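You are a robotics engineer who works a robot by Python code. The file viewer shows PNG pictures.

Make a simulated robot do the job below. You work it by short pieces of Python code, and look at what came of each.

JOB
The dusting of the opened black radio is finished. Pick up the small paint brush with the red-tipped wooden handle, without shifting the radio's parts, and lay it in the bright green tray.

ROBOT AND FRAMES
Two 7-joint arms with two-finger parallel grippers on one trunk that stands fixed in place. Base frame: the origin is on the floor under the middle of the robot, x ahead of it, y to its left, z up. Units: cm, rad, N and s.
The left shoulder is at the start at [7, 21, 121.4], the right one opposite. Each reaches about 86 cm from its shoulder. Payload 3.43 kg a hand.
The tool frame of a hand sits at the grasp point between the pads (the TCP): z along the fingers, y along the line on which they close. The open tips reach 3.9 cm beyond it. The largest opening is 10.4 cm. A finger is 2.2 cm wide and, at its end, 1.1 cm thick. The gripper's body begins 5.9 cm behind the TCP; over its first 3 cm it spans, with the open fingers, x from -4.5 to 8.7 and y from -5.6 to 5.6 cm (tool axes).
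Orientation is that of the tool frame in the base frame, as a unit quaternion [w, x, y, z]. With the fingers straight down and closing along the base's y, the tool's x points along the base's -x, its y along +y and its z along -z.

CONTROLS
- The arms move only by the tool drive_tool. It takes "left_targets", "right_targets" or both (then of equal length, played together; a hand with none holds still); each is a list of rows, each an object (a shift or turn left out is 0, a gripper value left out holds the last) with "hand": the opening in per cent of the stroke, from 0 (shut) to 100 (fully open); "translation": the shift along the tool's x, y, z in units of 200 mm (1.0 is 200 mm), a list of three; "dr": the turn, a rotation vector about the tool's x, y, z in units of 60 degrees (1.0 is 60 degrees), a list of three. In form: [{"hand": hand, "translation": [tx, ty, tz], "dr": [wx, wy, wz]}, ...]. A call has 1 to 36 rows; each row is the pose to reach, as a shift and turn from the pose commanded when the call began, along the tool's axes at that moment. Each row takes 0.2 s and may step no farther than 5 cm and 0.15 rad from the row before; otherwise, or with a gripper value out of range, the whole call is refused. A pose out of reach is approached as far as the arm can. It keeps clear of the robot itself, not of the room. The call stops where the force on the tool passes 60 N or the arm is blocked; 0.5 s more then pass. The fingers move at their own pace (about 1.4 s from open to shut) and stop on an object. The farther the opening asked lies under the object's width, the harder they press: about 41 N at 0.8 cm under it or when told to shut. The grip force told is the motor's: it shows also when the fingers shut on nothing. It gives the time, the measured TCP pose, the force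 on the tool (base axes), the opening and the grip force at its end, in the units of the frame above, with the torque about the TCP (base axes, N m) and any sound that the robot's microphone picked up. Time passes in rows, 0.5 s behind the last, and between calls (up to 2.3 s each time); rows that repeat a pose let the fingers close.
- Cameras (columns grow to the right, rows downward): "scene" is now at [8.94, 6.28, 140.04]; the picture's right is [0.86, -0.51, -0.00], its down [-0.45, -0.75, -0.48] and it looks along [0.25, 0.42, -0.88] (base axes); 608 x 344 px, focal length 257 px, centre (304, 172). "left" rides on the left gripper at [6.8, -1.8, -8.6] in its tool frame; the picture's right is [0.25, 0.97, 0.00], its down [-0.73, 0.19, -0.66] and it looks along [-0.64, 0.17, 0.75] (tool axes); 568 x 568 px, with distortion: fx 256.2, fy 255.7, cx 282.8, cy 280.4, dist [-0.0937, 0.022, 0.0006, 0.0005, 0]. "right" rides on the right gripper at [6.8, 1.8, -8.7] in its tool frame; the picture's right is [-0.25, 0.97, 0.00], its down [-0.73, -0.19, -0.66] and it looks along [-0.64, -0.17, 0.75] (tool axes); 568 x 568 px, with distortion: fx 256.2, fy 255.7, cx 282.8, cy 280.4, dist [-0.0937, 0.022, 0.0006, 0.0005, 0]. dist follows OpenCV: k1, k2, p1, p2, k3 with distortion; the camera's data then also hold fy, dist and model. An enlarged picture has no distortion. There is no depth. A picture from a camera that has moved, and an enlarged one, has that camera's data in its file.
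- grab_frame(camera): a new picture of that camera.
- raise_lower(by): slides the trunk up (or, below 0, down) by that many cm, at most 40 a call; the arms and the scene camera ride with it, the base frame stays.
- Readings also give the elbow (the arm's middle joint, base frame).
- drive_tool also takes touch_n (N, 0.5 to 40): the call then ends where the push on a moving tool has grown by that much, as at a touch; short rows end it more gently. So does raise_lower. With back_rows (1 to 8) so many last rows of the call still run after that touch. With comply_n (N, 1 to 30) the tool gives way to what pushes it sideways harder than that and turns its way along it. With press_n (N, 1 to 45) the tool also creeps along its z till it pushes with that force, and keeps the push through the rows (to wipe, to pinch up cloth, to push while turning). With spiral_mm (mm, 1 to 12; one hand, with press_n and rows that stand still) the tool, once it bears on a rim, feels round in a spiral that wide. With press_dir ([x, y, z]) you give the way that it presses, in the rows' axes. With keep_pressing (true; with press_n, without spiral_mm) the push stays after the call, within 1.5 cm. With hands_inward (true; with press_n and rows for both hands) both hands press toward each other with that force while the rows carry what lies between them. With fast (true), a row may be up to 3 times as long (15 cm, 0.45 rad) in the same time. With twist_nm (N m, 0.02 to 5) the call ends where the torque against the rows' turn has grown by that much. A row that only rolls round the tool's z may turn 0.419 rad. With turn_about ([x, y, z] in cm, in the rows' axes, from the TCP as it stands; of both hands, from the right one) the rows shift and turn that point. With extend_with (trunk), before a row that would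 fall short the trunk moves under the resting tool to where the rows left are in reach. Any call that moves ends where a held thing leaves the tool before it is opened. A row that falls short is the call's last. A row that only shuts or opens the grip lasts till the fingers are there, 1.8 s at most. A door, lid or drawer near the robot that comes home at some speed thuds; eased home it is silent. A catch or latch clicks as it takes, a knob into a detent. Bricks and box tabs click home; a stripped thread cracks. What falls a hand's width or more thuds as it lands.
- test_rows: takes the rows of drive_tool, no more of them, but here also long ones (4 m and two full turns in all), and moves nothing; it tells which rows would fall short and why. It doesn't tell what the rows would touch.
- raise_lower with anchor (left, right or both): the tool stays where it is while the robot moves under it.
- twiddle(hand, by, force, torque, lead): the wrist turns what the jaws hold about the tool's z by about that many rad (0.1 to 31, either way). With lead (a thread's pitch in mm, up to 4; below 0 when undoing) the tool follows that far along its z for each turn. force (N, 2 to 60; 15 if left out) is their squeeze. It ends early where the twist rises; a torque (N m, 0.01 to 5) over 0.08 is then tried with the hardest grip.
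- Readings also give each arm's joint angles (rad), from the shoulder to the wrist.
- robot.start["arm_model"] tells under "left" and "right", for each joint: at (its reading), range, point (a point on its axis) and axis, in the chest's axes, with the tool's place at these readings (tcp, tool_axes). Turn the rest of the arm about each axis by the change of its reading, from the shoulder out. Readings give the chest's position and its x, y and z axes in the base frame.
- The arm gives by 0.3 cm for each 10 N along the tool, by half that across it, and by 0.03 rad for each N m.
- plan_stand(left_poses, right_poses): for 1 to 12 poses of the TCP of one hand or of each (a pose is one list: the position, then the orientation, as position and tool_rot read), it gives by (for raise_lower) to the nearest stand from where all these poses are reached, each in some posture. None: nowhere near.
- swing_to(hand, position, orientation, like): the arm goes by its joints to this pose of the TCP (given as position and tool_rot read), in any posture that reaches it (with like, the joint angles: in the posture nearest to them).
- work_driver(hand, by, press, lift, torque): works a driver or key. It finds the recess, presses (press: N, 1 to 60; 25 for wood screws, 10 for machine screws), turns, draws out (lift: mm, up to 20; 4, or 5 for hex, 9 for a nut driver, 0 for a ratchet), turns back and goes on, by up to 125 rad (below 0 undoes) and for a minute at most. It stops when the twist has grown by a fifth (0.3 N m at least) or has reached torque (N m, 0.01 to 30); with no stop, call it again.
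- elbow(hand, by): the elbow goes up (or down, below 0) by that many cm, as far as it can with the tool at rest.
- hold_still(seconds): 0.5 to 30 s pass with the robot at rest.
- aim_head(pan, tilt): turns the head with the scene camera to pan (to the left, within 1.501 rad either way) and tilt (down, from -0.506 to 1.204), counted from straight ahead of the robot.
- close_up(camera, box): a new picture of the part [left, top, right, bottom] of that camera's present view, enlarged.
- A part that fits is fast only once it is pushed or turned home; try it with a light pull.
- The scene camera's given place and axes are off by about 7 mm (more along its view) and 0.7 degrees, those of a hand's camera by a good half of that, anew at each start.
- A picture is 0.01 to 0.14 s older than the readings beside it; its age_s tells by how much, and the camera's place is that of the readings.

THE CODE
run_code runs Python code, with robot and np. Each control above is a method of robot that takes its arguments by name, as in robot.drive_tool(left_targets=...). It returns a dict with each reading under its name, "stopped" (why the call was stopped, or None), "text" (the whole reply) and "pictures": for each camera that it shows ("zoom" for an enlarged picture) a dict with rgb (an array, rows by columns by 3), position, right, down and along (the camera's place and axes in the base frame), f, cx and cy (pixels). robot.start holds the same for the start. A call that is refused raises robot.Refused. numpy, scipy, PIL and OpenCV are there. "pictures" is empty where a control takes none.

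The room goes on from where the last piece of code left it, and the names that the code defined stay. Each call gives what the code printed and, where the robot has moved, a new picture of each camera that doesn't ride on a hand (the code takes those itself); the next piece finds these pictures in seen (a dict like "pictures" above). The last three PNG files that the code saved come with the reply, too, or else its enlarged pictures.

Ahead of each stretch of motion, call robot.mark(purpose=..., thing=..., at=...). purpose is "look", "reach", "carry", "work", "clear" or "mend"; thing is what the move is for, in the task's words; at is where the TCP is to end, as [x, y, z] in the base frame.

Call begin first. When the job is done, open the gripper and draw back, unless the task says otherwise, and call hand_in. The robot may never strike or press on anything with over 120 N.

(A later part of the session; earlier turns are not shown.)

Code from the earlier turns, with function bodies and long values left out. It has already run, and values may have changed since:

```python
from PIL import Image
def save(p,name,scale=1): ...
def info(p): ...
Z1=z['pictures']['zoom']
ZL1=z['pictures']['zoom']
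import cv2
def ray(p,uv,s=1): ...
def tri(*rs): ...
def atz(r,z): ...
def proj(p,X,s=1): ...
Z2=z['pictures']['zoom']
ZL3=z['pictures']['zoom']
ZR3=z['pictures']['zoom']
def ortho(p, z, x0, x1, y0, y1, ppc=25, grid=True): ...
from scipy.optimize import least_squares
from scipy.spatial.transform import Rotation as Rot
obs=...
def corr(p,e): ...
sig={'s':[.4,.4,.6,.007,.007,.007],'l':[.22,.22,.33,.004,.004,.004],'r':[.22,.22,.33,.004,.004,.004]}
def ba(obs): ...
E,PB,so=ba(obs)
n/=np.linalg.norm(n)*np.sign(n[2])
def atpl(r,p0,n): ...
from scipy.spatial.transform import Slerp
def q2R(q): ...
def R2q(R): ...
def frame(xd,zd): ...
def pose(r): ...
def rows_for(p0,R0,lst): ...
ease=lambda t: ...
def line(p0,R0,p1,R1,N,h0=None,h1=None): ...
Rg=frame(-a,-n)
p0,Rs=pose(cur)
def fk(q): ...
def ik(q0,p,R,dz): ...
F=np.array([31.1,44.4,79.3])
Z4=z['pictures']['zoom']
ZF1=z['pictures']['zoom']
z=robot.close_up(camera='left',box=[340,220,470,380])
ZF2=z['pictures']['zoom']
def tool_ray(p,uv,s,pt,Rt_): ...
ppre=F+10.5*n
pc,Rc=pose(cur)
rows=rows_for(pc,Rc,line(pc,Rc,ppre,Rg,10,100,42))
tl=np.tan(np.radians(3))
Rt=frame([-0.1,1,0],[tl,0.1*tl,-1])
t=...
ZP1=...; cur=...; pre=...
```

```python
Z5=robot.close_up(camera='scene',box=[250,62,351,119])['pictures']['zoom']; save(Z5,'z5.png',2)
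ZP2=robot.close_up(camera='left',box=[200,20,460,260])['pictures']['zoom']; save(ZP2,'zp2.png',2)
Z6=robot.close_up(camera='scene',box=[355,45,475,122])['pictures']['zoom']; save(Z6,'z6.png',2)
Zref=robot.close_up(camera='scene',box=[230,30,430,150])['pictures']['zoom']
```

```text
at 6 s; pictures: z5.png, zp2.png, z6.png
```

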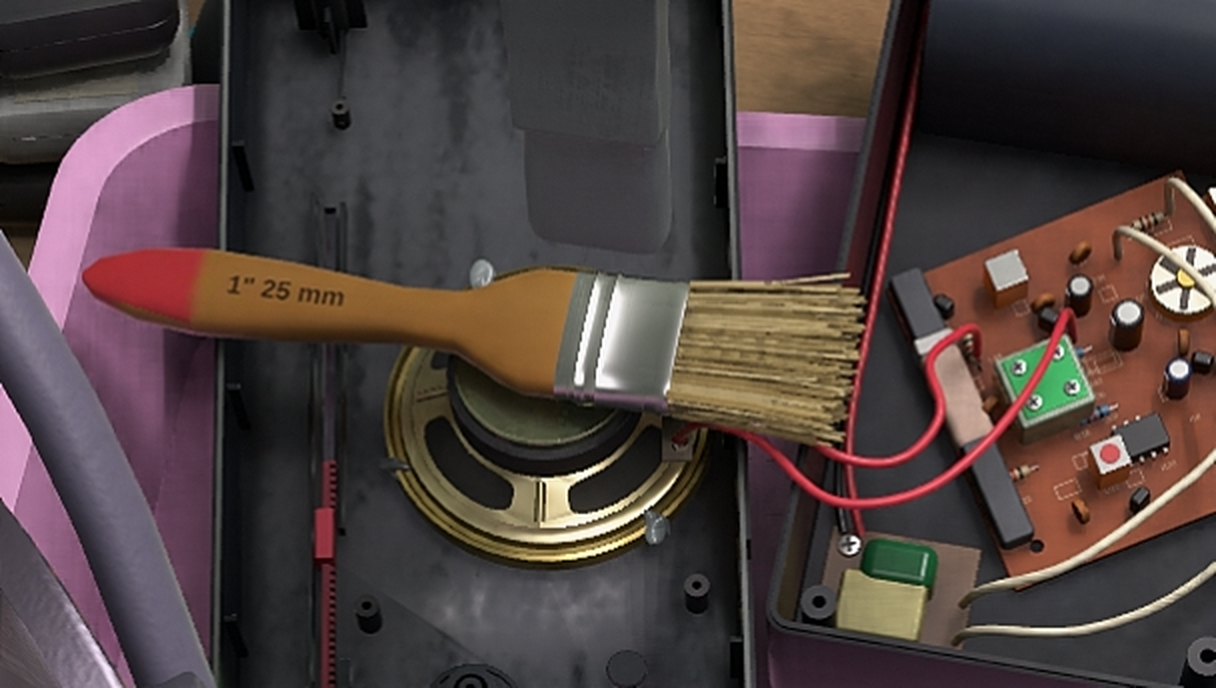

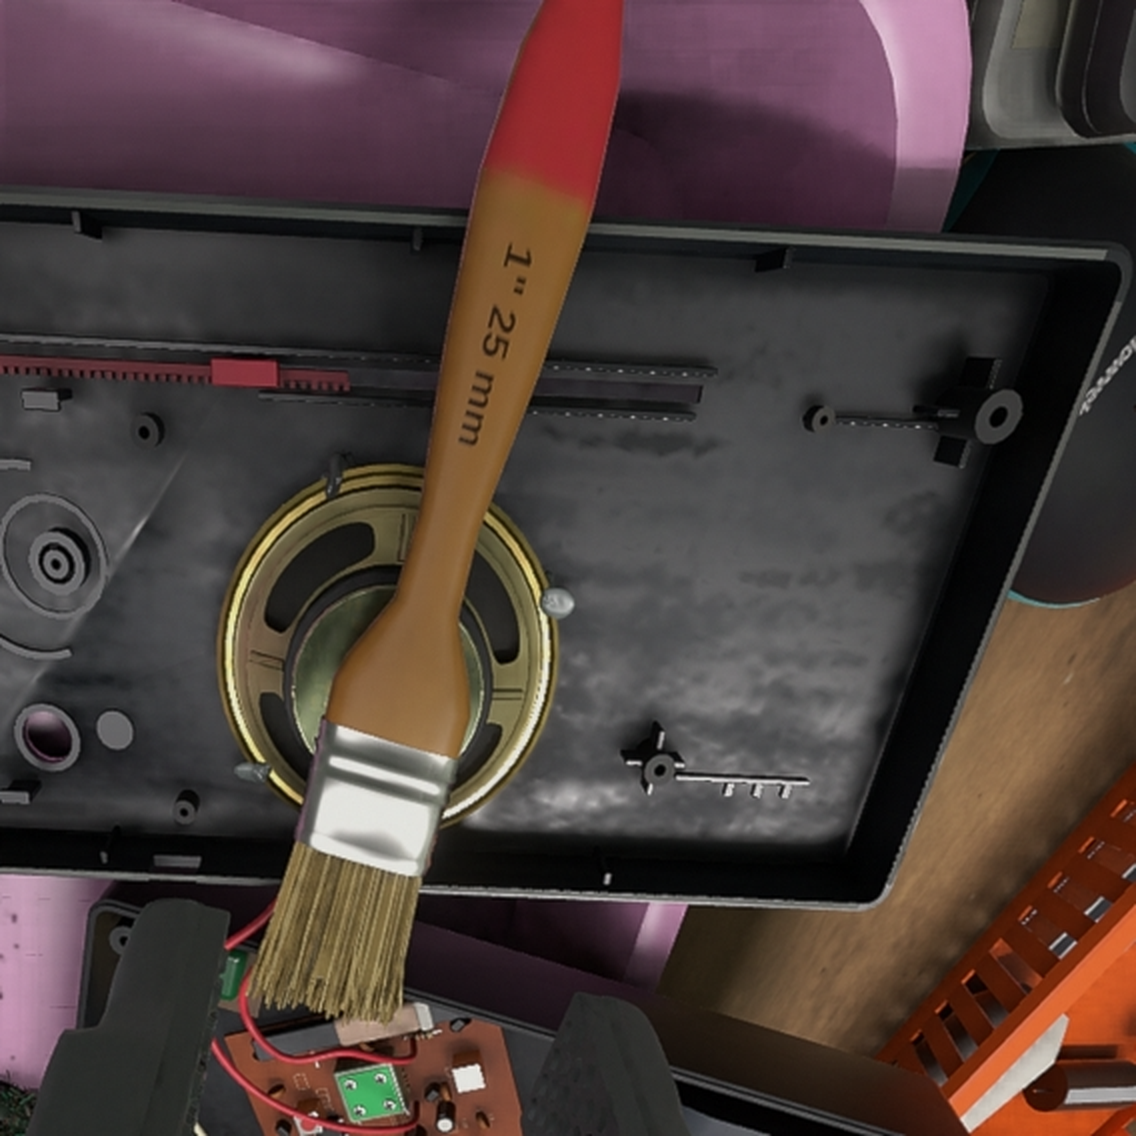

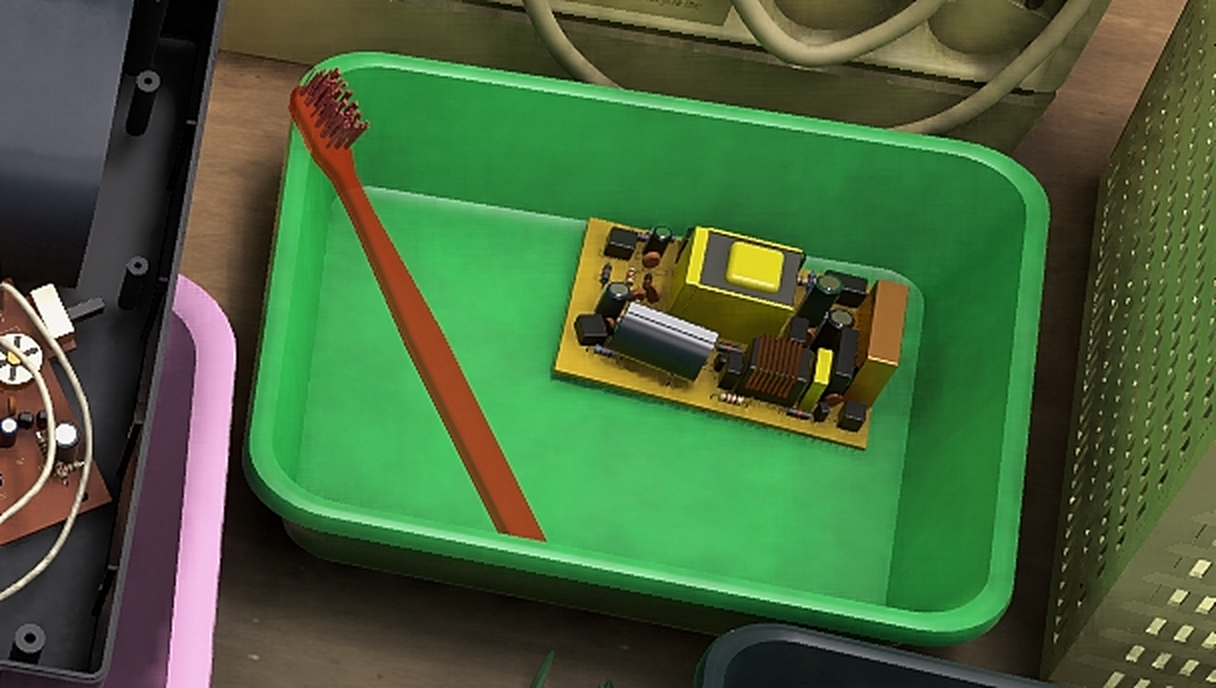

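```python
obs2=[o for o in obs if not o[0].startswith('fer') and o[0] not in('red_far','mm','one')]
def add(nm,*lst):
    for c,p,uv in lst: obs2.append((nm,c,p,uv,2))
add('postA',('l',ZP2,(998,416))); add('postS',('l',ZP2,(817,419)),('s',Z5,(339,107))); add('postB',('l',ZP2,(659,771)),('l',ZP1,(934,414)))
add('glue',('l',ZP2,(558,602)),('l',ZP1,(796,186)),('s',Z5,(482,272))); add('slider',('l',ZP2,(244,374)),('s',Z5,(324,533)))
add('postC',('l',ZL1,(438,206)),('l',ZP2,(146,432)),('s',Z5,(367,605)))
add('postD',('l',ZL1,(178,527)),('l',ZP2,(184,811)),('l',ZP1,(287,470)),('s',Z5,(697,585)))
add('hub',('l',ZL1,(277,220)),('l',ZP2,(56,564)),('l',ZP1,(113,133)))
add('disc',('l',ZL1,(184,401)),('l',ZP2,(115,730)),('l',ZP1,(194,358)),('s',Z5,(628,668)))
add('scr1',('l',ZP1,(555,833)),('s',Z5,(1058,352))); obs2=[o for o in obs2 if not(o[0]=='scr1' and o[2] is Z1)]
add('scr0',('l',ZL1,(77,938)),('l',ZP1,(513,842)),('s',Z5,(1019,367)),('s',Z1,(912,401)))
add('scr2',('l',ZL1,(94,993)),('l',ZP1,(566,870)),('s',Z5,(1072,386)),('s',Z1,(953,417)))
add('wheel',('l',ZP1,(643,975)),('s',Z6,(16,358)))
add('quote',('l',ZL1,(771,385)),('l',ZP2,(520,286)),('s',Z5,(248,284)),('s',Z1,(337,348)))
add('mm',('l',ZL1,(660,455)),('l',ZP2,(468,445)),('s',Z5,(342,298)),('s',Z1,(408,361)))
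add('pcb1',('s',Z6,(554,373))); add('pcb2',('s',Z6,(590,218))); add('pcb3',('s',Z6,(865,447))); add('yel',('s',Z6,(756,262)))
add('p2',('s',Z6,(148,81))); add('p3',('s',Z6,(137,266))); add('cap',('s',Z6,(66,434))); add('speck',('s',Z6,(254,657)))
p1_,R1_=pose(pre)
fing=[(ZF1,(789,177),1,-1,0,0),(ZF1,(785,430),-1,-1,0,0),(ZF1,(355,772),1,-1,1,0),(ZF1,(418,1075),-1,-1,1,0),
(ZF2,(398,119),1,1,0,0),(ZF2,(281,318),-1,1,0,0),(ZF2,(778,782),1,1,1,0),(ZF2,(556,995),-1,1,1,0),
(ZP1,(349,607),1,-1,0,1),(ZP1,(820,717),1,1,0,1),(ZP1,(746,875),-1,1,0,1)]
def ba2(obs):
    names=sorted({o[0] for o in obs})
    X0=np.array([tri(*[ray(o[2],o[3],o[4]) for o in obs if o[0]==n])[0] for n in names])
    def res(x):
        E={c:x[6*i:6*i+6] for i,c in enumerate('slr')}; w,Lp,z0,z1,dy=x[18:23]; X=x[23:].reshape(-1,3); r=[]; cc={}
        for n,c,p,uv,s in obs:
            if id(p) not in cc: cc[id(p)]=corr(p,E[c])
            r+=list((np.array(proj(cc[id(p)],X[names.index(n)],s))-uv)/1.5)
        for p,uv,sx,sy,top,k in fing:
            pt,RR,op,zz=[(p0,Rs,10.38,z0),(p1_,R1_,4.34,z1)][k]
            r+=list((np.array(proj(corr(p,E['l']),pt+RR.apply([sx*w,sy*(op/2+dy),zz-top*Lp]),2))-uv)/4)
        for c in 'slr': r+=list(E[c]/sig[c])
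        r+=[dy/0.1,(z0-3.9)/0.1]
        return np.array(r)
    so=least_squares(res,np.r_[np.zeros(18),1.1,6.8,3.9,4.5,0,X0.ravel()],loss='soft_l1',x_scale='jac')
    return {c:so.x[6*i:6*i+6] for i,c in enumerate('slr')},dict(zip(names,so.x[23:].reshape(-1,3))),so
E,PB,so=ba2(obs2)
for c in E: print(c,E[c][:3],np.degrees(E[c][3:]))
print('finger',so.x[18:23],np.std(so.fun))
rr=so.fun[:2*len(obs2)].reshape(-1,2)
print([(o[0],o[1],r.round(1)) for o,r in zip(obs2,rr) if np.abs(r).max()>2.5]); print(so.fun[2*len(obs2):].round(1))
T=lambda X:R1_.inv().apply(X-p1_)
for k in PB: print(k,PB[k],T(PB[k]))
def tr(*lst): return tri(*[ray(corr(p,E[c]),uv,2) for c,p,uv in lst])
for nm,lst in {'fh_near_top':[('l',ZP1,(492,350)),('s',Z5,(556,384)),('l',ZL1,(392,556))],'fh_far':[('l',ZP1,(655,398)),('s',Z5,(576,273)),('l',ZL1,(455,684))],
 'fb_near_top':[('l',ZP1,(455,514)),('s',Z5,(668,396)),('l',ZL1,(282,634))],'fb_far':[('l',ZP1,(608,558)),('s',Z5,(690,283)),('l',ZL1,(345,755))],
 'tip':[('s',Z5,(83,274)),('l',ZL1,(979,244))]}.items():
    X,e=tr(*lst); PB[nm]=X; print(nm,X,T(X),e)
```

```text
s [-0.174  0.286 -1.375] [-0.099 -0.081  0.595]
l [-0.047 -0.053  0.038] [ 0.18  -0.872  0.327]
r [-0.089  0.139 -0.253] [-0.102  0.052  0.098]
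finger [1.061 6.794 3.851 2.853 0.062] 2.3677970724201036
[('orange1', 's', array([ 0.5, -3. ])), ('postS', 'l', array([2.7, 0.5])), ('scr1', 's', array([-26.9,   6.4])), ('scr0', 'l', array([ 0.5, 12.8])), ('scr0', 's', array([-0.8,  6.4])), ('scr2', 'l', array([ -0.4, -13.2])), ('scr2', 's', array([ 0.1, -6.7])), ('quote', 'l', array([-2.7, -1.4]))]
[-0.6 -0.3 -0.5 -1.3  0.8  0.1 -0.   0.1  0.1  0.1  0.4 -0.1 -0.2  0.8
 -0.2 -0.2  1.1 -0.4  0.7 -0.9 -0.1  3.1 -0.4  0.7 -2.3 -0.2 -0.2  1.5
 -0.2 -0.2  0.1  0.8 -3.8  1.4 -0.4  0.6 -0.8 -0.4  0.2  0.4  0.6 -0.5]
V [62.125 47.99  80.528] [-20.669  23.208  13.843]
cap [41.594 38.309 77.994] [-11.891   2.201  12.014]
caps [40.656 39.512 77.724] [-10.401   2.396  12.387]
disc [28.477 40.399 75.498] [-0.804 -5.43  13.234]
glue [30.247 48.952 77.89 ] [ 3.649  2.436 12.701]
hub [25.504 41.302 75.862] [ 2.025 -6.646 12.684]
meter [62.618 47.54  77.95 ] [-21.421  22.64   16.334]
mm [26.742 47.989 79.701] [ 5.681 -0.16  10.329]
orange1 [63.251 30.054 77.049] [-33.563  10.218  14.052]
p1 [49.1   45.941 83.6  ] [-12.221  13.865   8.878]
p2 [48.268 44.682 81.898] [-12.495  12.037  10.203]
p3 [45.408 40.79  79.919] [-13.019   6.915  11.062]
pcb1 [57.868 35.58  74.347] [-25.961  10.092  17.053]
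pcb2 [63.038 39.816 74.547] [-26.988  16.585  18.273]
pcb3 [63.296 28.799 74.317] [-34.522   8.741  16.489]
postA [30.533 55.634 80.379] [ 7.966  8.    11.547]
postB [33.728 49.486 79.052] [ 1.448  5.358 12.092]
postC [24.659 43.848 76.247] [ 4.363 -5.275 12.676]
postD [30.274 40.75  76.469] [-1.879 -3.786 12.571]
postS [29.688 53.729 78.763] [ 7.275  5.715 12.666]
quote [25.432 49.365 79.605] [ 7.571 -0.044 10.517]
scr0 [37.38  40.456 78.712] [-7.297  1.149 11.198]
scr1 [37.955 41.21  77.956] [-7.248  1.905 12.144]
scr2 [39.326 41.062 76.748] [-8.409  2.431 13.463]
slider [24.781 45.729 76.468] [ 5.532 -3.787 12.823]
speck [44.154 32.124 73.763] [-18.058  -1.521  15.308]
wheel [42.017 41.156 78.142] [-10.307   4.568  12.449]
yel [63.864 34.747 76.167] [-30.925  13.818  15.856]
fh_near_top [29.307 44.293 79.264] [ 1.294 -1.247 10.384] [0.06, 0.02, 0.05]
fh_far [30.734 45.864 80.06 ] [ 1.302  0.999 10.073] [0.02, 0.04, 0.02]
fb_near_top [30.894 42.789 79.403] [-0.886 -1.263 10.164] [0.06, 0.03, 0.03]
fb_far [32.315 44.343 80.22 ] [-0.884  0.971  9.829] [0.01, 0.0, 0.01]
tip [22.968 51.764 79.157] [10.989 -0.022 11.097] [0.0, 0.0]
at 6 s; pictures: none, as the robot has not moved
```

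```python
def bright(p,g=0.6):
    q=dict(p); q['rgb']=(255*(np.asarray(p['rgb'])/255.)**g).astype(np.uint8); return q
ZF3=robot.close_up(camera='left',box=[280,220,450,400])['pictures']['zoom']; save(bright(ZF3),'zf3.png',2)
ZF4=robot.close_up(camera='left',box=[140,200,310,380])['pictures']['zoom']; save(bright(ZF4),'zf4.png',2)
Z7=robot.close_up(camera='scene',box=[230,20,370,110])['pictures']['zoom']; save(bright(Z7),'z7.png',2)
```

```text
at 6 s; pictures: zf3.png, zf4.png, z7.png
```

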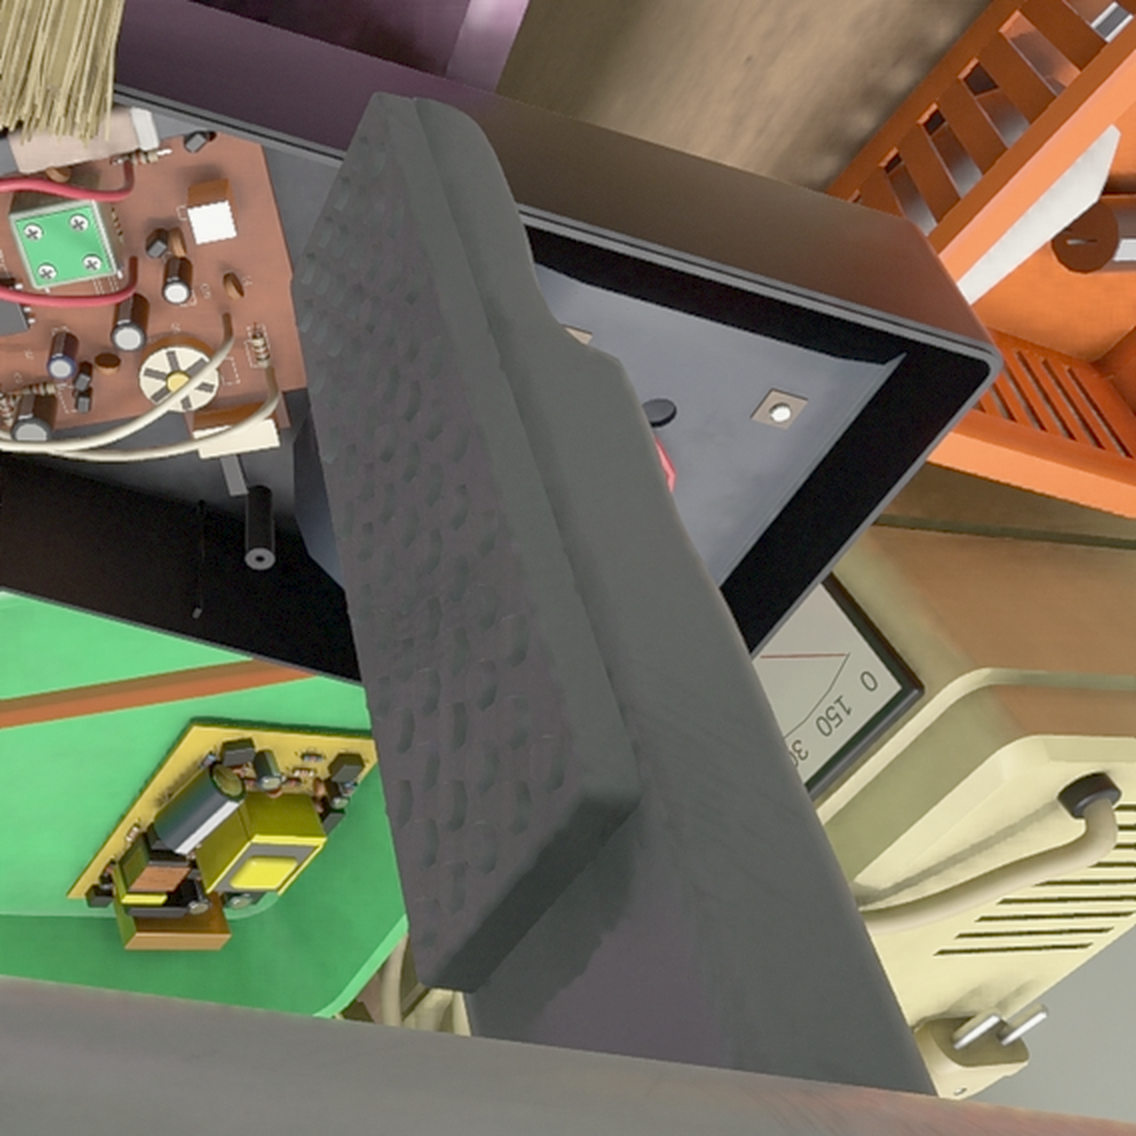

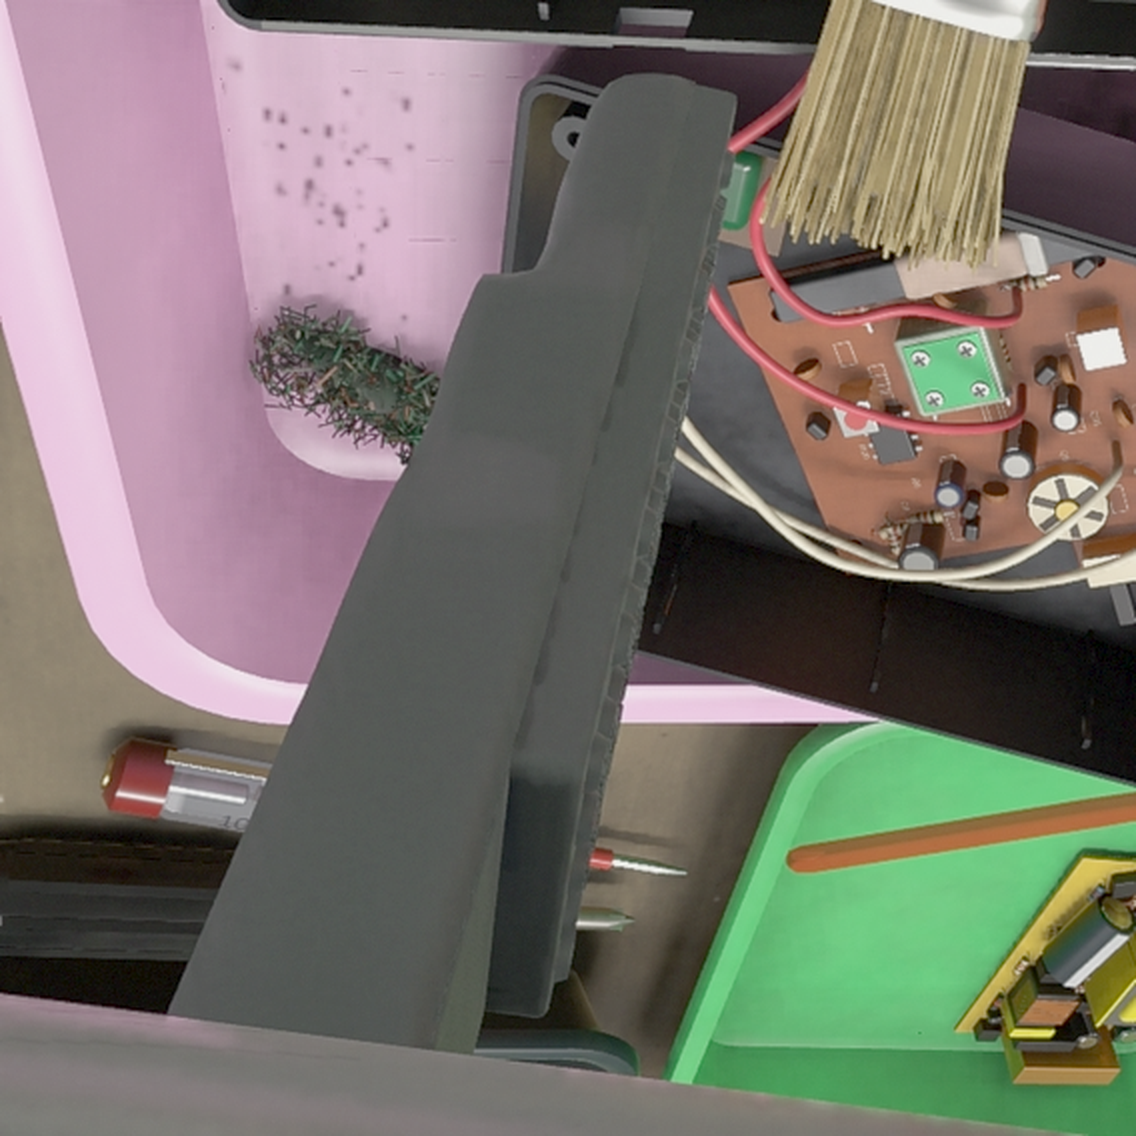

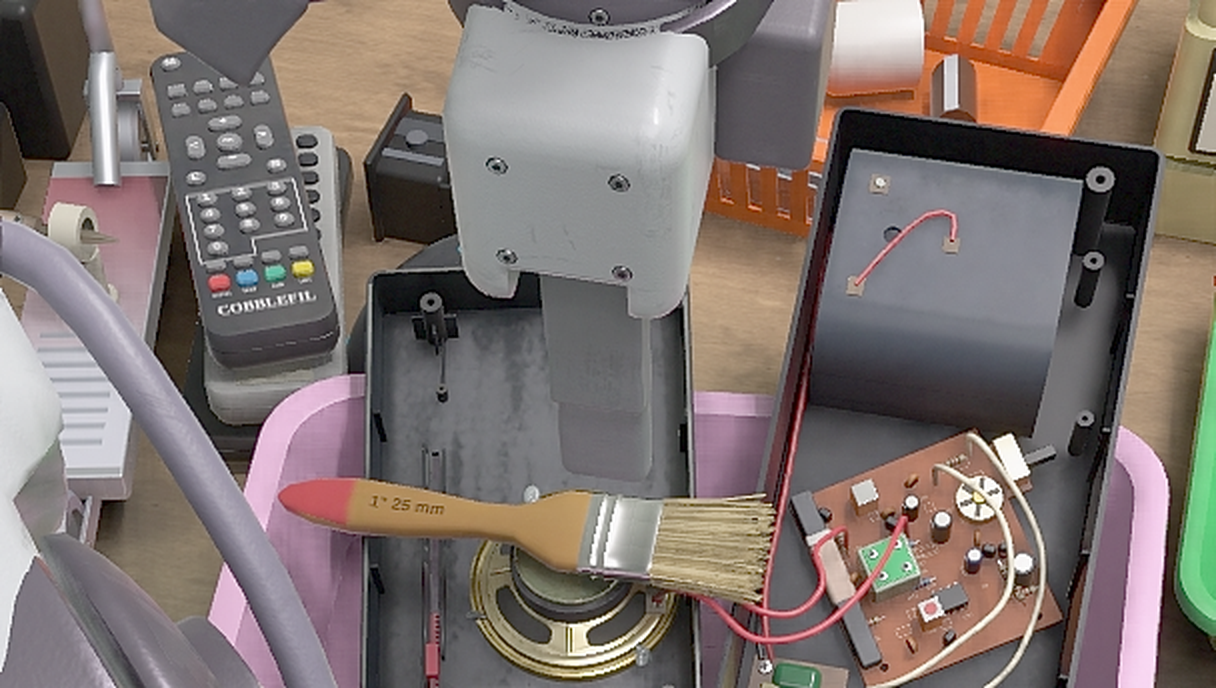

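```python
obs2=[o for o in obs2 if not o[0].startswith('scr') and o[0]!='orange1']
add('sA',('l',ZL1,(77,938)),('l',ZP1,(513,842)),('s',Z5,(1019,367)),('s',Z1,(912,401)))
add('sB',('l',ZL1,(110,957)),('l',ZP1,(555,833)),('s',Z5,(1058,352)))
add('sC',('l',ZL1,(94,993)),('l',ZP1,(566,870)),('s',Z5,(1072,386)),('s',Z1,(953,417)))
add('postA',('s',Z7,(431,302))); add('p1',('s',Z7,(1100,179))); add('p3',('l',ZF3,(260,558)))
fing=fing[:8]+[(ZF3,(374,93),1,1,0,1),(ZF3,(293,280),-1,1,0,1),(ZF3,(585,793),1,1,1,1),(ZF3,(420,985),-1,1,1,1),(ZF4,(737,95),1,-1,0,1),(ZF4,(585,785),1,-1,1,1),(ZF4,(548,1017),-1,-1,1,1)]
_ls=least_squares
def least_squares(f,x0,**k):
    if 'loss' in k:
        x0=_ls(f,x0,method='lm').x; k['max_nfev']=60
    return _ls(f,x0,**k)
E,PB2,so=ba2(obs2); PB.update(PB2)
for c in E: print(c,E[c][:3],np.degrees(E[c][3:]))
print('finger',so.x[18:23],np.std(so.fun))
rr=so.fun[:2*len(obs2)].reshape(-1,2)
print([(o[0],o[1],r.round(1)) for o,r in zip(obs2,rr) if np.abs(r).max()>2]); print(so.fun[2*len(obs2):].round(1))
for k in ['mm','quote','glue','postD','disc','pcb1','pcb2','pcb3','speck','p1']: print(k,PB[k],T(PB[k]))
for nm,lst in {'fh_near_top':[('l',ZP1,(492,350)),('s',Z5,(556,384)),('l',ZL1,(392,556))],'fh_far':[('l',ZP1,(655,398)),('s',Z5,(576,273)),('l',ZL1,(455,684))],
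 'fb_near_top':[('l',ZP1,(455,514)),('s',Z5,(668,396)),('l',ZL1,(282,634))],'fb_far':[('l',ZP1,(608,558)),('s',Z5,(690,283)),('l',ZL1,(345,755))],
 'tip':[('s',Z5,(83,274)),('l',ZL1,(979,244))]}.items():
    X,e=tr(*lst); PB[nm]=X; print(nm,X,T(X),e)
def tpl(c,p,uv,ax,val,pt=None,RR=None):
    nn=np.eye(3)[ax]; return atpl(tool_ray(corr(p,E[c]),uv,2,p1_ if pt is None else pt,R1_ if RR is None else RR),nn*val,nn)
print('finger outer tip in scene',tpl('s',Z5,(540,236),1,-3.2),tpl('s',Z5,(655,252),1,-3.2))
print('ferrule near side bottom',tpl('s',Z5,(556,397),1,-1.3),tpl('s',Z5,(664,412),1,-1.3))
def ortho_t(c,p,zt,pt,RR,x0=-7,x1=7,y0=-5,y1=5,ppc=55):
    q=corr(p,E[c]); q=dict(q); q['position']=RR.inv().apply(q['position']-pt)
    for k in('right','down','along'): q[k]=RR.inv().apply(q[k])
    return ortho(q,zt,x0,x1,y0,y1,ppc)
ims=[np.hstack([ortho_t('l',ZP1,zt,p1_,R1_),ortho_t('s',Z5,zt,p1_,R1_)]) for zt in (10.2,11.0)]
Image.fromarray(np.vstack(ims)).save('o4.png')
Image.fromarray(np.hstack([ortho_t('l',ZL1,10.5,p1_,R1_),ortho_t('l',ZL1,11,p1_,R1_)])).save('o5.png')
```

```text
s [-0.172  0.305 -1.36 ] [-0.093 -0.071  0.635]
l [-0.031 -0.046  0.068] [ 0.189 -0.918  0.308]
r [-0.104  0.146 -0.231] [-0.093  0.036  0.109]
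finger [1.05  6.812 3.866 2.771 0.047] 2.309349060605915
[('postS', 'l', array([2.7, 0.6])), ('quote', 'l', array([-2.7, -1.3])), ('sA', 'l', array([ 0.5, 12.7])), ('sA', 's', array([-0.7,  6.3])), ('sB', 'l', array([0.1, 2.5])), ('sB', 's', array([-27. ,   6.3])), ('sC', 'l', array([ -0.4, -13.2])), ('sC', 's', array([ 0.2, -6.8]))]
[-0.4 -0.6 -0.3 -2.   0.2  0.4 -0.6 -0.2 -0.3 -0.2  0.2 -0.8 -0.6  1.3
 -0.2 -0.1  0.6  0.3 -0.5  1.7  0.3 -1.3  0.3  0.6  0.7  0.8  0.5 -1.6
  0.2  0.6 -0.4  0.8 -2.3 -0.2 -0.2  1.6 -0.1 -0.2  0.2  0.8 -4.   1.3
 -0.5  0.7 -0.7 -0.4  0.2  0.5  0.5 -0.3]
mm [26.766 47.983 79.676] [ 5.658 -0.153 10.355]
quote [25.456 49.358 79.584] [ 7.547 -0.038 10.539]
glue [30.271 48.945 77.863] [ 3.625  2.441 12.729]
postD [30.297 40.74  76.443] [-1.903 -3.785 12.597]
disc [28.499 40.389 75.474] [-0.828 -5.429 13.258]
pcb1 [57.898 35.557 74.309] [-25.999  10.087  17.089]
pcb2 [63.077 39.793 74.503] [-27.034  16.585  18.317]
pcb3 [63.326 28.773 74.285] [-34.563   8.734  16.519]
speck [44.181 32.11  73.721] [-18.088  -1.522  15.35 ]
p1 [49.113 45.929 83.583] [-12.239  13.862   8.894]
fh_near_top [29.331 44.286 79.237] [ 1.27  -1.241 10.412] [0.06, 0.02, 0.05]
fh_far [30.76  45.858 80.031] [ 1.278  1.005 10.103] [0.02, 0.03, 0.02]
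fb_near_top [30.919 42.782 79.375] [-0.911 -1.258 10.193] [0.06, 0.03, 0.03]
fb_far [32.341 44.336 80.19 ] [-0.909  0.977  9.86 ] [0.01, 0.0, 0.01]
tip [22.994 51.754 79.141] [10.963 -0.017 11.114] [0.0, 0.0]
finger outer tip in scene [ 0.826 -3.2    3.05 ] [-1.11  -3.2    3.012]
ferrule near side bottom [ 1.281 -1.3   10.8  ] [-0.821 -1.3   10.741]
at 6 s; pictures: o4.png, o5.png
```

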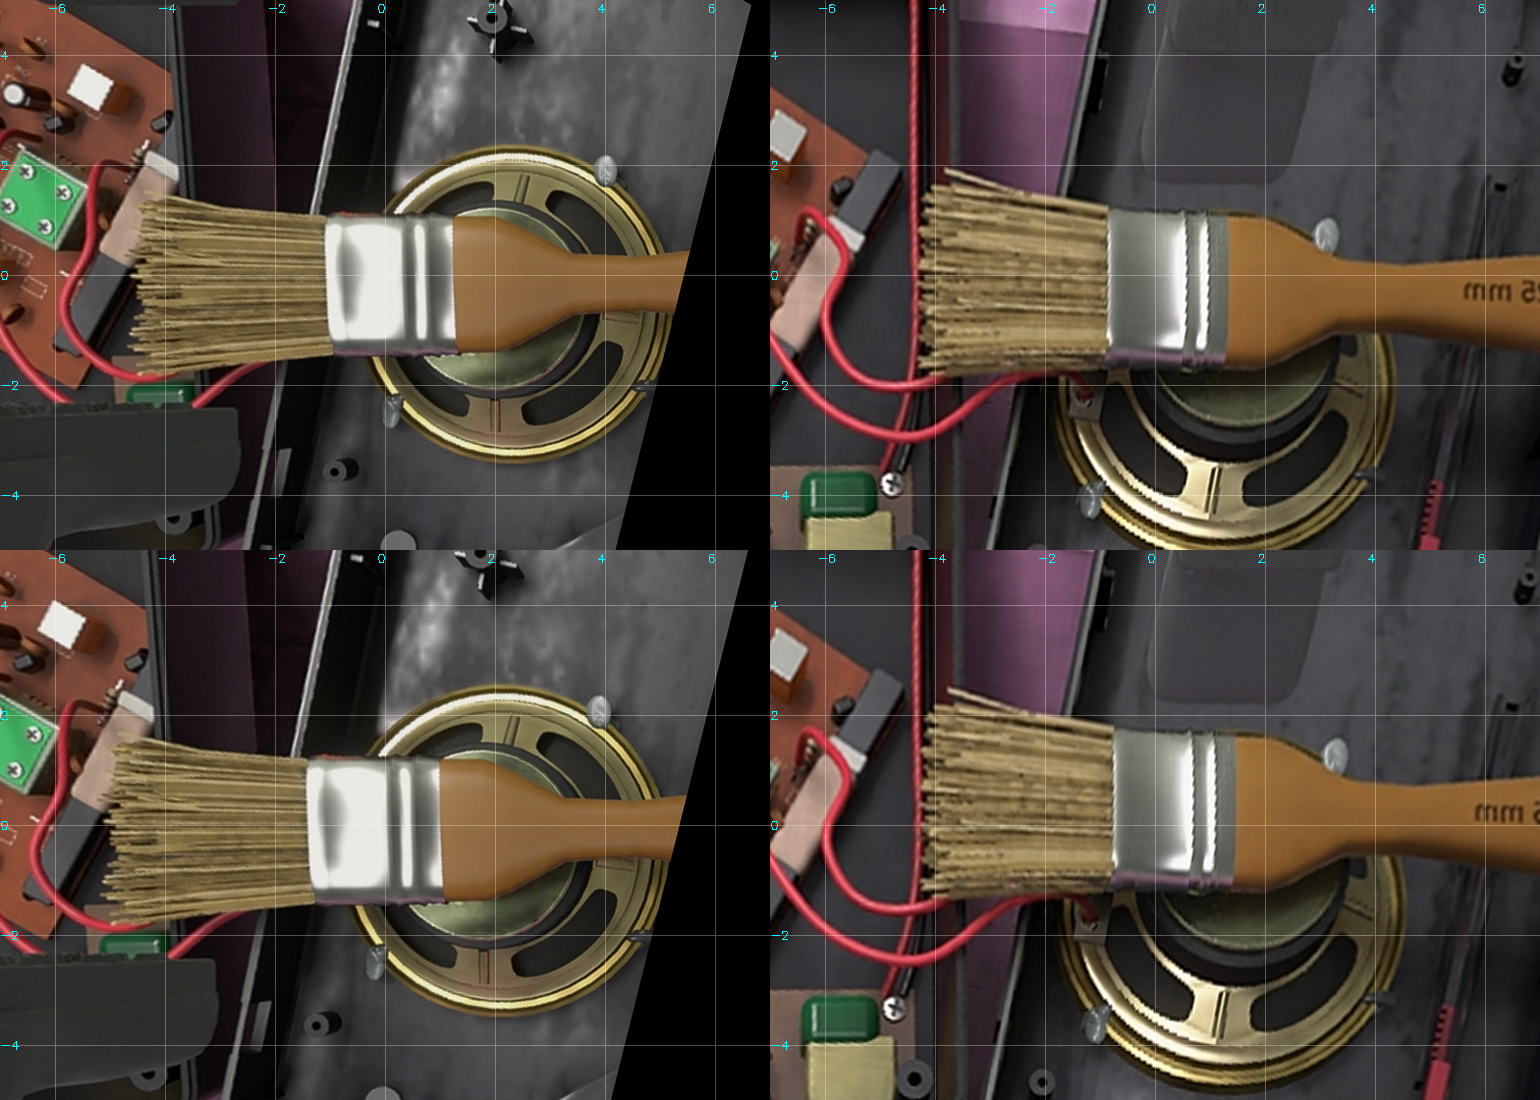

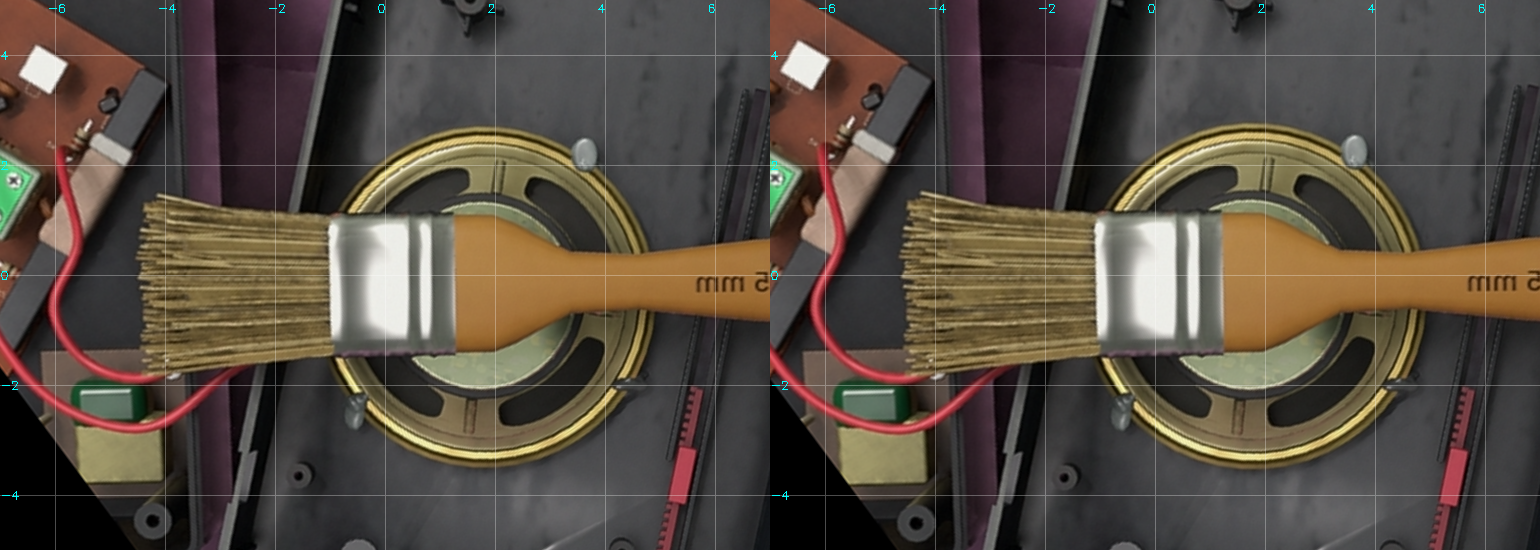

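```python
Rgr=R1_*frame([1,0,0.052],[-0.052,0,1]); pgr=p1_+R1_.apply([0.89,-0.14,8.36])
robot.mark(purpose='reach',thing='small paint brush',at=pgr.round(1).tolist())
sl=Slerp([0,1],Rot.concatenate([R1_,Rgr])); L=[]
for zz in [0.5,1.5,2.5,3.5,4.5,5.5,6.5,7.0,7.4,7.7,7.9,8.05,8.17,8.27,8.36]:
    s=min(1,zz/5.5); L.append((p1_+R1_.apply([0.89*s,-0.14*s,zz]),sl(s),36.5))
cur=robot.drive_tool(left_targets=rows_for(p1_,R1_,L),touch_n=3); print(cur['text']); print(pgr)
at=cur; p2_,R2_=pose(cur); print(T(p2_))
ZG=robot.close_up(camera='left',box=[200,120,400,320])['pictures']['zoom']; save(bright(ZG,.75),'zg.png',2)
Z8=robot.close_up(camera='scene',box=[250,62,351,119])['pictures']['zoom']; save(bright(Z8,.75),'z8.png',2)
```

```text
clock: 11.1
left_position: [29.88, 44.45, 81.63]
left_tool_rot: [0.05, 0.356, 0.928, 0.102]
left_ft_force: [0.4, 0.1, 0.9]
left_ft_torque: [0.0, 0.03, 0.0]
left_opening: 3.74
left_grasp_force: 0.1
left_joint angles: [0.033, 2.054, -0.209, 2.485, -1.103, -0.065, 1.731]
left_elbow: [9.19, 52.58, 118.1]
right_position: [30.51, 4.98, 85.26]
right_tool_rot: [0.0, 0.0, 1.0, -0.001]
right_ft_force: [0.5, -0.4, -1.0]
right_ft_torque: [0.01, 0.02, 0.02]
right_opening: 10.38
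right_grasp_force: 0.0
right_joint angles: [2.082, -0.051, -1.649, 2.208, -1.171, 0.344, -2.405]
right_elbow: [38.05, -15.91, 119.38]
left joints allow a turn about the tool's z of: [4.712, -1.222]
trunk travel left (down, up): [-51.9, 42.1]
chest position: [0.34, 0.21, 102.38]
chest axes: [[1.0, 0.0, -0.0025], [0.0, 1.0, -0.0021], [0.0025, 0.0021, 1.0]]
head pan, tilt: [1.033, 1.063]
stopped in row 15 (left hand): the force on the tool changed by as much as was asked; the commanded pose now lies on the row's line, as far along as the tool got
[30.086 44.449 81.467]
[ 1.049 -0.238  8.176]
at 11 s; pictures: scene, zg.png, z8.png
```

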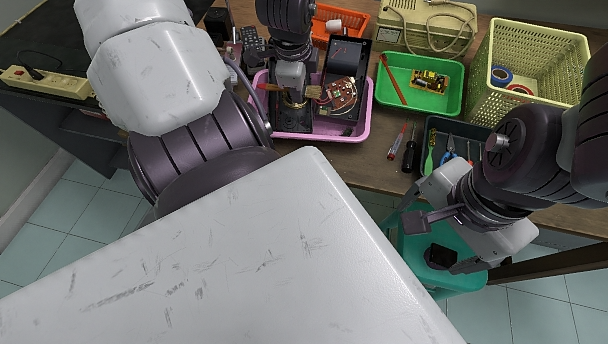

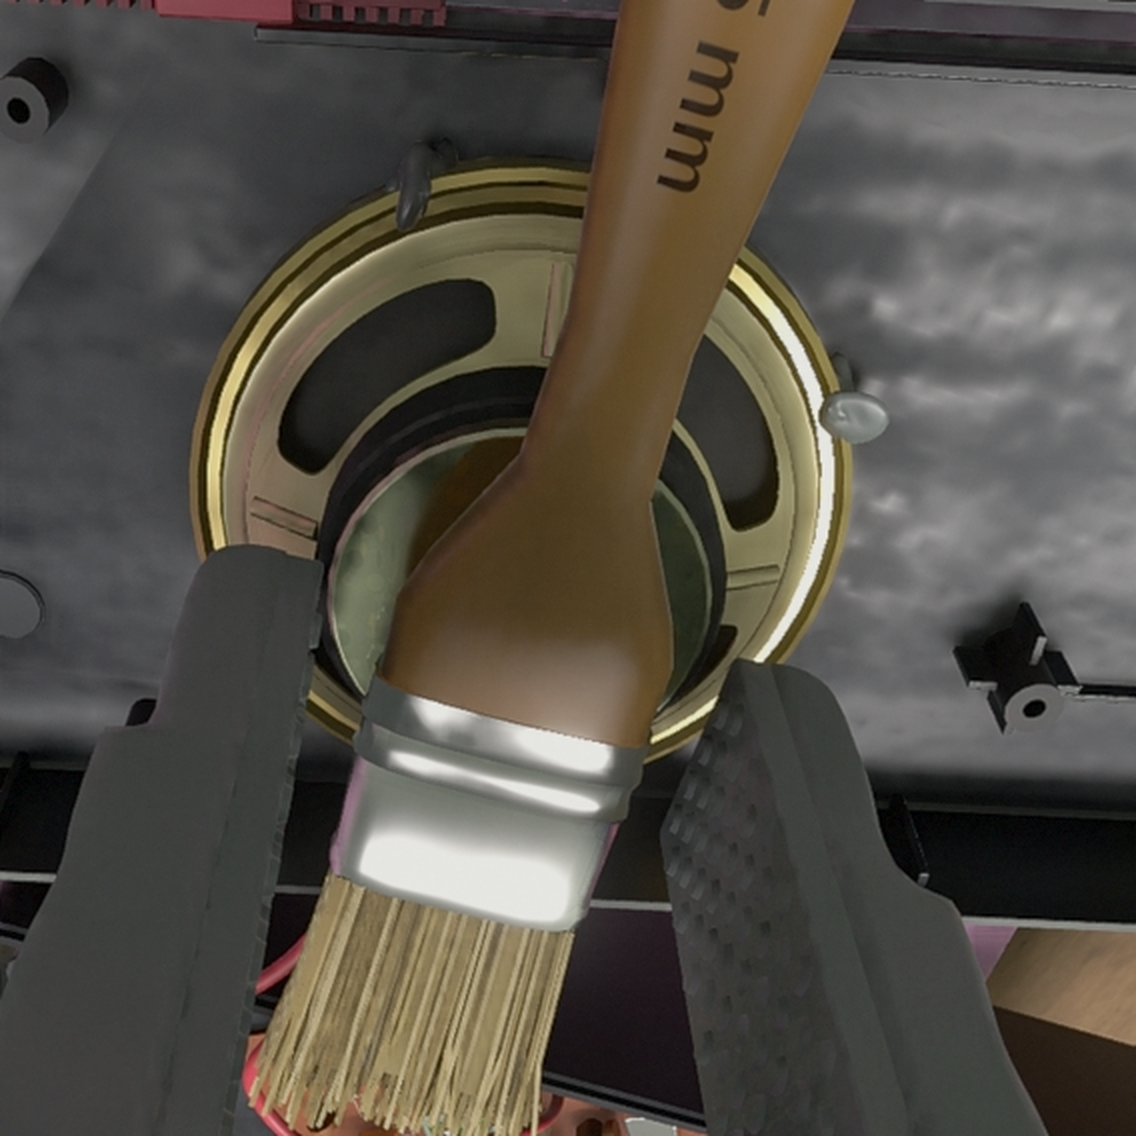

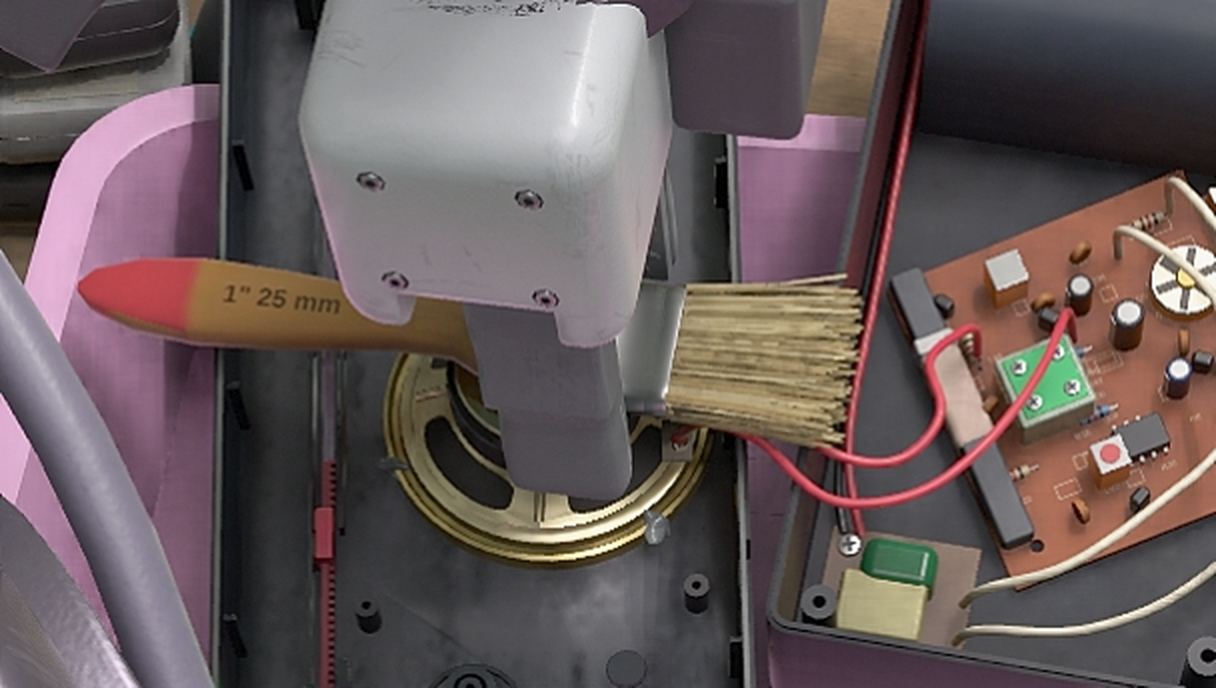

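```python
T2=lambda X:R2_.inv().apply(X-p2_)
def shift(A,B,u,v,w=14,m=10):
    g=lambda p:cv2.cvtColor(np.asarray(p['rgb']).astype(np.uint8),cv2.COLOR_RGB2GRAY)
    a_=g(A)[v-w:v+w,u-w:u+w]; b_=g(B)[v-w-m:v+w+m,u-w-m:u+w+m]
    a_=cv2.resize(a_,None,fx=4,fy=4,interpolation=cv2.INTER_CUBIC); b_=cv2.resize(b_,None,fx=4,fy=4,interpolation=cv2.INTER_CUBIC)
    r=cv2.matchTemplate(b_,a_,cv2.TM_CCOEFF_NORMED); _,mx,_,loc=cv2.minMaxLoc(r); return (loc[0]/4-m,loc[1]/4-m,round(mx,2))
for nm,(u,v) in {'slider':(162,266),'postC':(184,305),'postD':(348,296),'board':(555,228),'tub':(40,80)}.items(): print(nm,shift(Z5,Z8,u,v))
for nm,lst in {'mm':[('l',ZG,(678,188)),('s',Z8,(338,305))],'fb_near':[('l',ZG,(352,884)),('s',Z8,(665,399))],'fb_far':[('l',ZG,(572,934)),('s',Z8,(687,287))],
 'postC':[('l',ZG,(17,110)),('s',Z8,(367,608))],'postB':[('l',ZG,(1033,708)),('l',ZP1,(934,414)),('s',Z1,(610,226))]}.items():
    X,e=tr(*lst); print(nm,X,T2(X),e)
print(PB['postC'],PB['postB'])
print('tips',tpl('l',ZG,(322,562),0,1.05,p2_,R2_),tpl('l',ZG,(737,660),0,1.05,p2_,R2_))
for zt in(2.0,2.3): print(zt,[tpl('l',ZG,uv,2,zt,p2_,R2_) for uv in[(375,678),(648,750),(331,870),(588,925)]])
```

```text
slider (-0.25, 0.0, 0.94)
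postC (-0.25, 0.0, 0.96)
postD (-0.25, 0.0, 0.99)
board (0.0, 0.0, 0.99)
tub (0.0, -0.25, 1.0)
mm [26.715 48.012 79.527] [4.778 0.056 2.072] [0.05, 0.05]
fb_near [30.904 42.754 79.438] [-1.852 -1.058  2.044] [0.13, 0.13]
fb_far [32.347 44.384 80.134] [-1.843  1.22   1.855] [0.08, 0.08]
postC [24.742 43.895 76.065] [ 3.551 -4.993  4.487] [0.04, 0.04]
postB [33.763 49.516 79.05 ] [0.568 5.622 3.934] [0.08, 0.04, 0.03]
[24.68  43.84  76.224] [33.754 49.479 79.023]
tips [ 1.05  -1.826  2.686] [1.05  2.029 2.61 ]
2.0 [array([ 0.428, -1.187,  2.   ]), array([0.292, 1.37 , 2.   ]), array([-1.795, -1.183,  2.   ]), array([-1.865,  1.461,  2.   ])]
2.3 [array([ 0.247, -1.169,  2.3  ]), array([0.107, 1.462, 2.3  ]), array([-2.04 , -1.165,  2.3  ]), array([-2.112,  1.555,  2.3  ])]
at 11 s; pictures: none, as the robot has not moved
```

```python
pts=[('l',ZG,uv) for uv in[(331,600),(345,535),(400,467),(470,435),(520,428),(670,500),(700,550),(710,600),(700,655),(340,660)]]+[('s',Z5,uv) for uv in[(460,390),(480,420),(510,438),(545,444),(580,438),(610,418)]]+[('l',ZL1,uv) for uv in[(345,560),(360,515),(400,484),(440,475),(480,484),(515,510),(535,620),(510,662),(470,685)]]
def f(x): return [np.linalg.norm(tpl(c,p,uv,2,x[2],p2_,R2_)[:2]-x[:2])-x[3] for c,p,uv in pts]
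s=_ls(f,[0.8,0,3,1.6]); print(s.x,np.round(s.fun,2))
# width of the ferrule from two distances gives the depth of its widest line
for zt in(1.8,2.0,2.2,2.4,2.6):
    w=lambda p,u,v:np.linalg.norm(tpl('l',p,u,2,zt,p2_,R2_)-tpl('l',p,v,2,zt,p2_,R2_))
    print(zt,w(ZG,(375,678),(648,750)),w(ZP1,(477,346),(660,399)),w(ZL1,(386,549),(457,687)))
```

```text
[ 0.773 -0.061  3.057  1.763] [-0.12 -0.11 -0.07 -0.05 -0.02  0.02  0.07  0.11  0.12 -0.09  0.02  0.02
  0.02  0.03  0.04 -0.    0.01  0.14  0.1   0.05  0.   -0.01 -0.03 -0.07
 -0.19]
1.8 2.512736243611606 2.4655655477461007 2.491675448459524
2.0 2.561422036159445 2.4917589762891024 2.506395250292514
2.2 2.6101078287072847 2.517952404832104 2.5211150521255044
2.4 2.658793621255124 2.5441458333751057 2.5358348539584936
2.6 2.707479413802963 2.570339261918108 2.5505546557914838
at 11 s; pictures: none, as the robot has not moved
```

```python
rows=[{'hand':h,'translation':[0,0,zz/20]} for h,zz in[(33,0.02),(30,0.06),(27,0.11),(24,0.15),(20,0.15)]]
cur=robot.drive_tool(left_targets=rows); print({k:cur[k] for k in('stopped','left_position','left_ft_force','left_ft_torque','left_opening','left_grasp_force')})
p3_,R3_=pose(cur)
ZG2=robot.close_up(camera='left',box=[200,120,400,320])['pictures']['zoom']; save(bright(ZG2,.75),'zg2.png',2)
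Z9=robot.close_up(camera='scene',box=[250,62,351,119])['pictures']['zoom']; save(bright(Z9,.75),'z9.png',2)
for nm,(u,v) in {'slider':(162,266),'postC':(184,305),'postD':(348,296),'board':(555,228),'tub':(40,80)}.items(): print(nm,shift(Z5,Z9,u,v))
a1=ortho(corr(Z6,E['s']),74.1,44,72,20,50,26); b1=ortho(corr(ZL3,E['l']),74.1,44,72,20,50,26)
Image.fromarray(np.hstack([a1,b1])).save('o1.png')
print('toothbrush end',tr(('l',ZL3,(385,335)),('l',ZF4,(792,860)),('s',Z2,(494,556))))
print('toothbrush neck',tr(('l',ZL3,(905,608)),('s',Z6,(345,185)),('s',Z2,(333,200)),('r',ZR3,(850,588))))
```

```text
{'stopped': None, 'left_position': [29.9, 44.6, 81.48], 'left_ft_force': [0.2, -0.7, 1.0], 'left_ft_torque': [-0.03, 0.02, 0.04], 'left_opening': 2.59, 'left_grasp_force': 21.1}
slider (-0.5, 0.25, 0.93)
postC (-0.25, 0.25, 0.97)
postD (-0.25, 0.25, 0.98)
board (0.0, 0.25, 0.99)
tub (0.0, -0.25, 1.0)
toothbrush end (array([51.949, 29.97 , 74.725]), [0.08, 0.16, 0.1])
toothbrush neck (array([55.045, 42.7  , 77.159]), [0.07, 0.08, 0.05, 0.04])
at 13 s; pictures: scene, zg2.png, z9.png, o1.png
```

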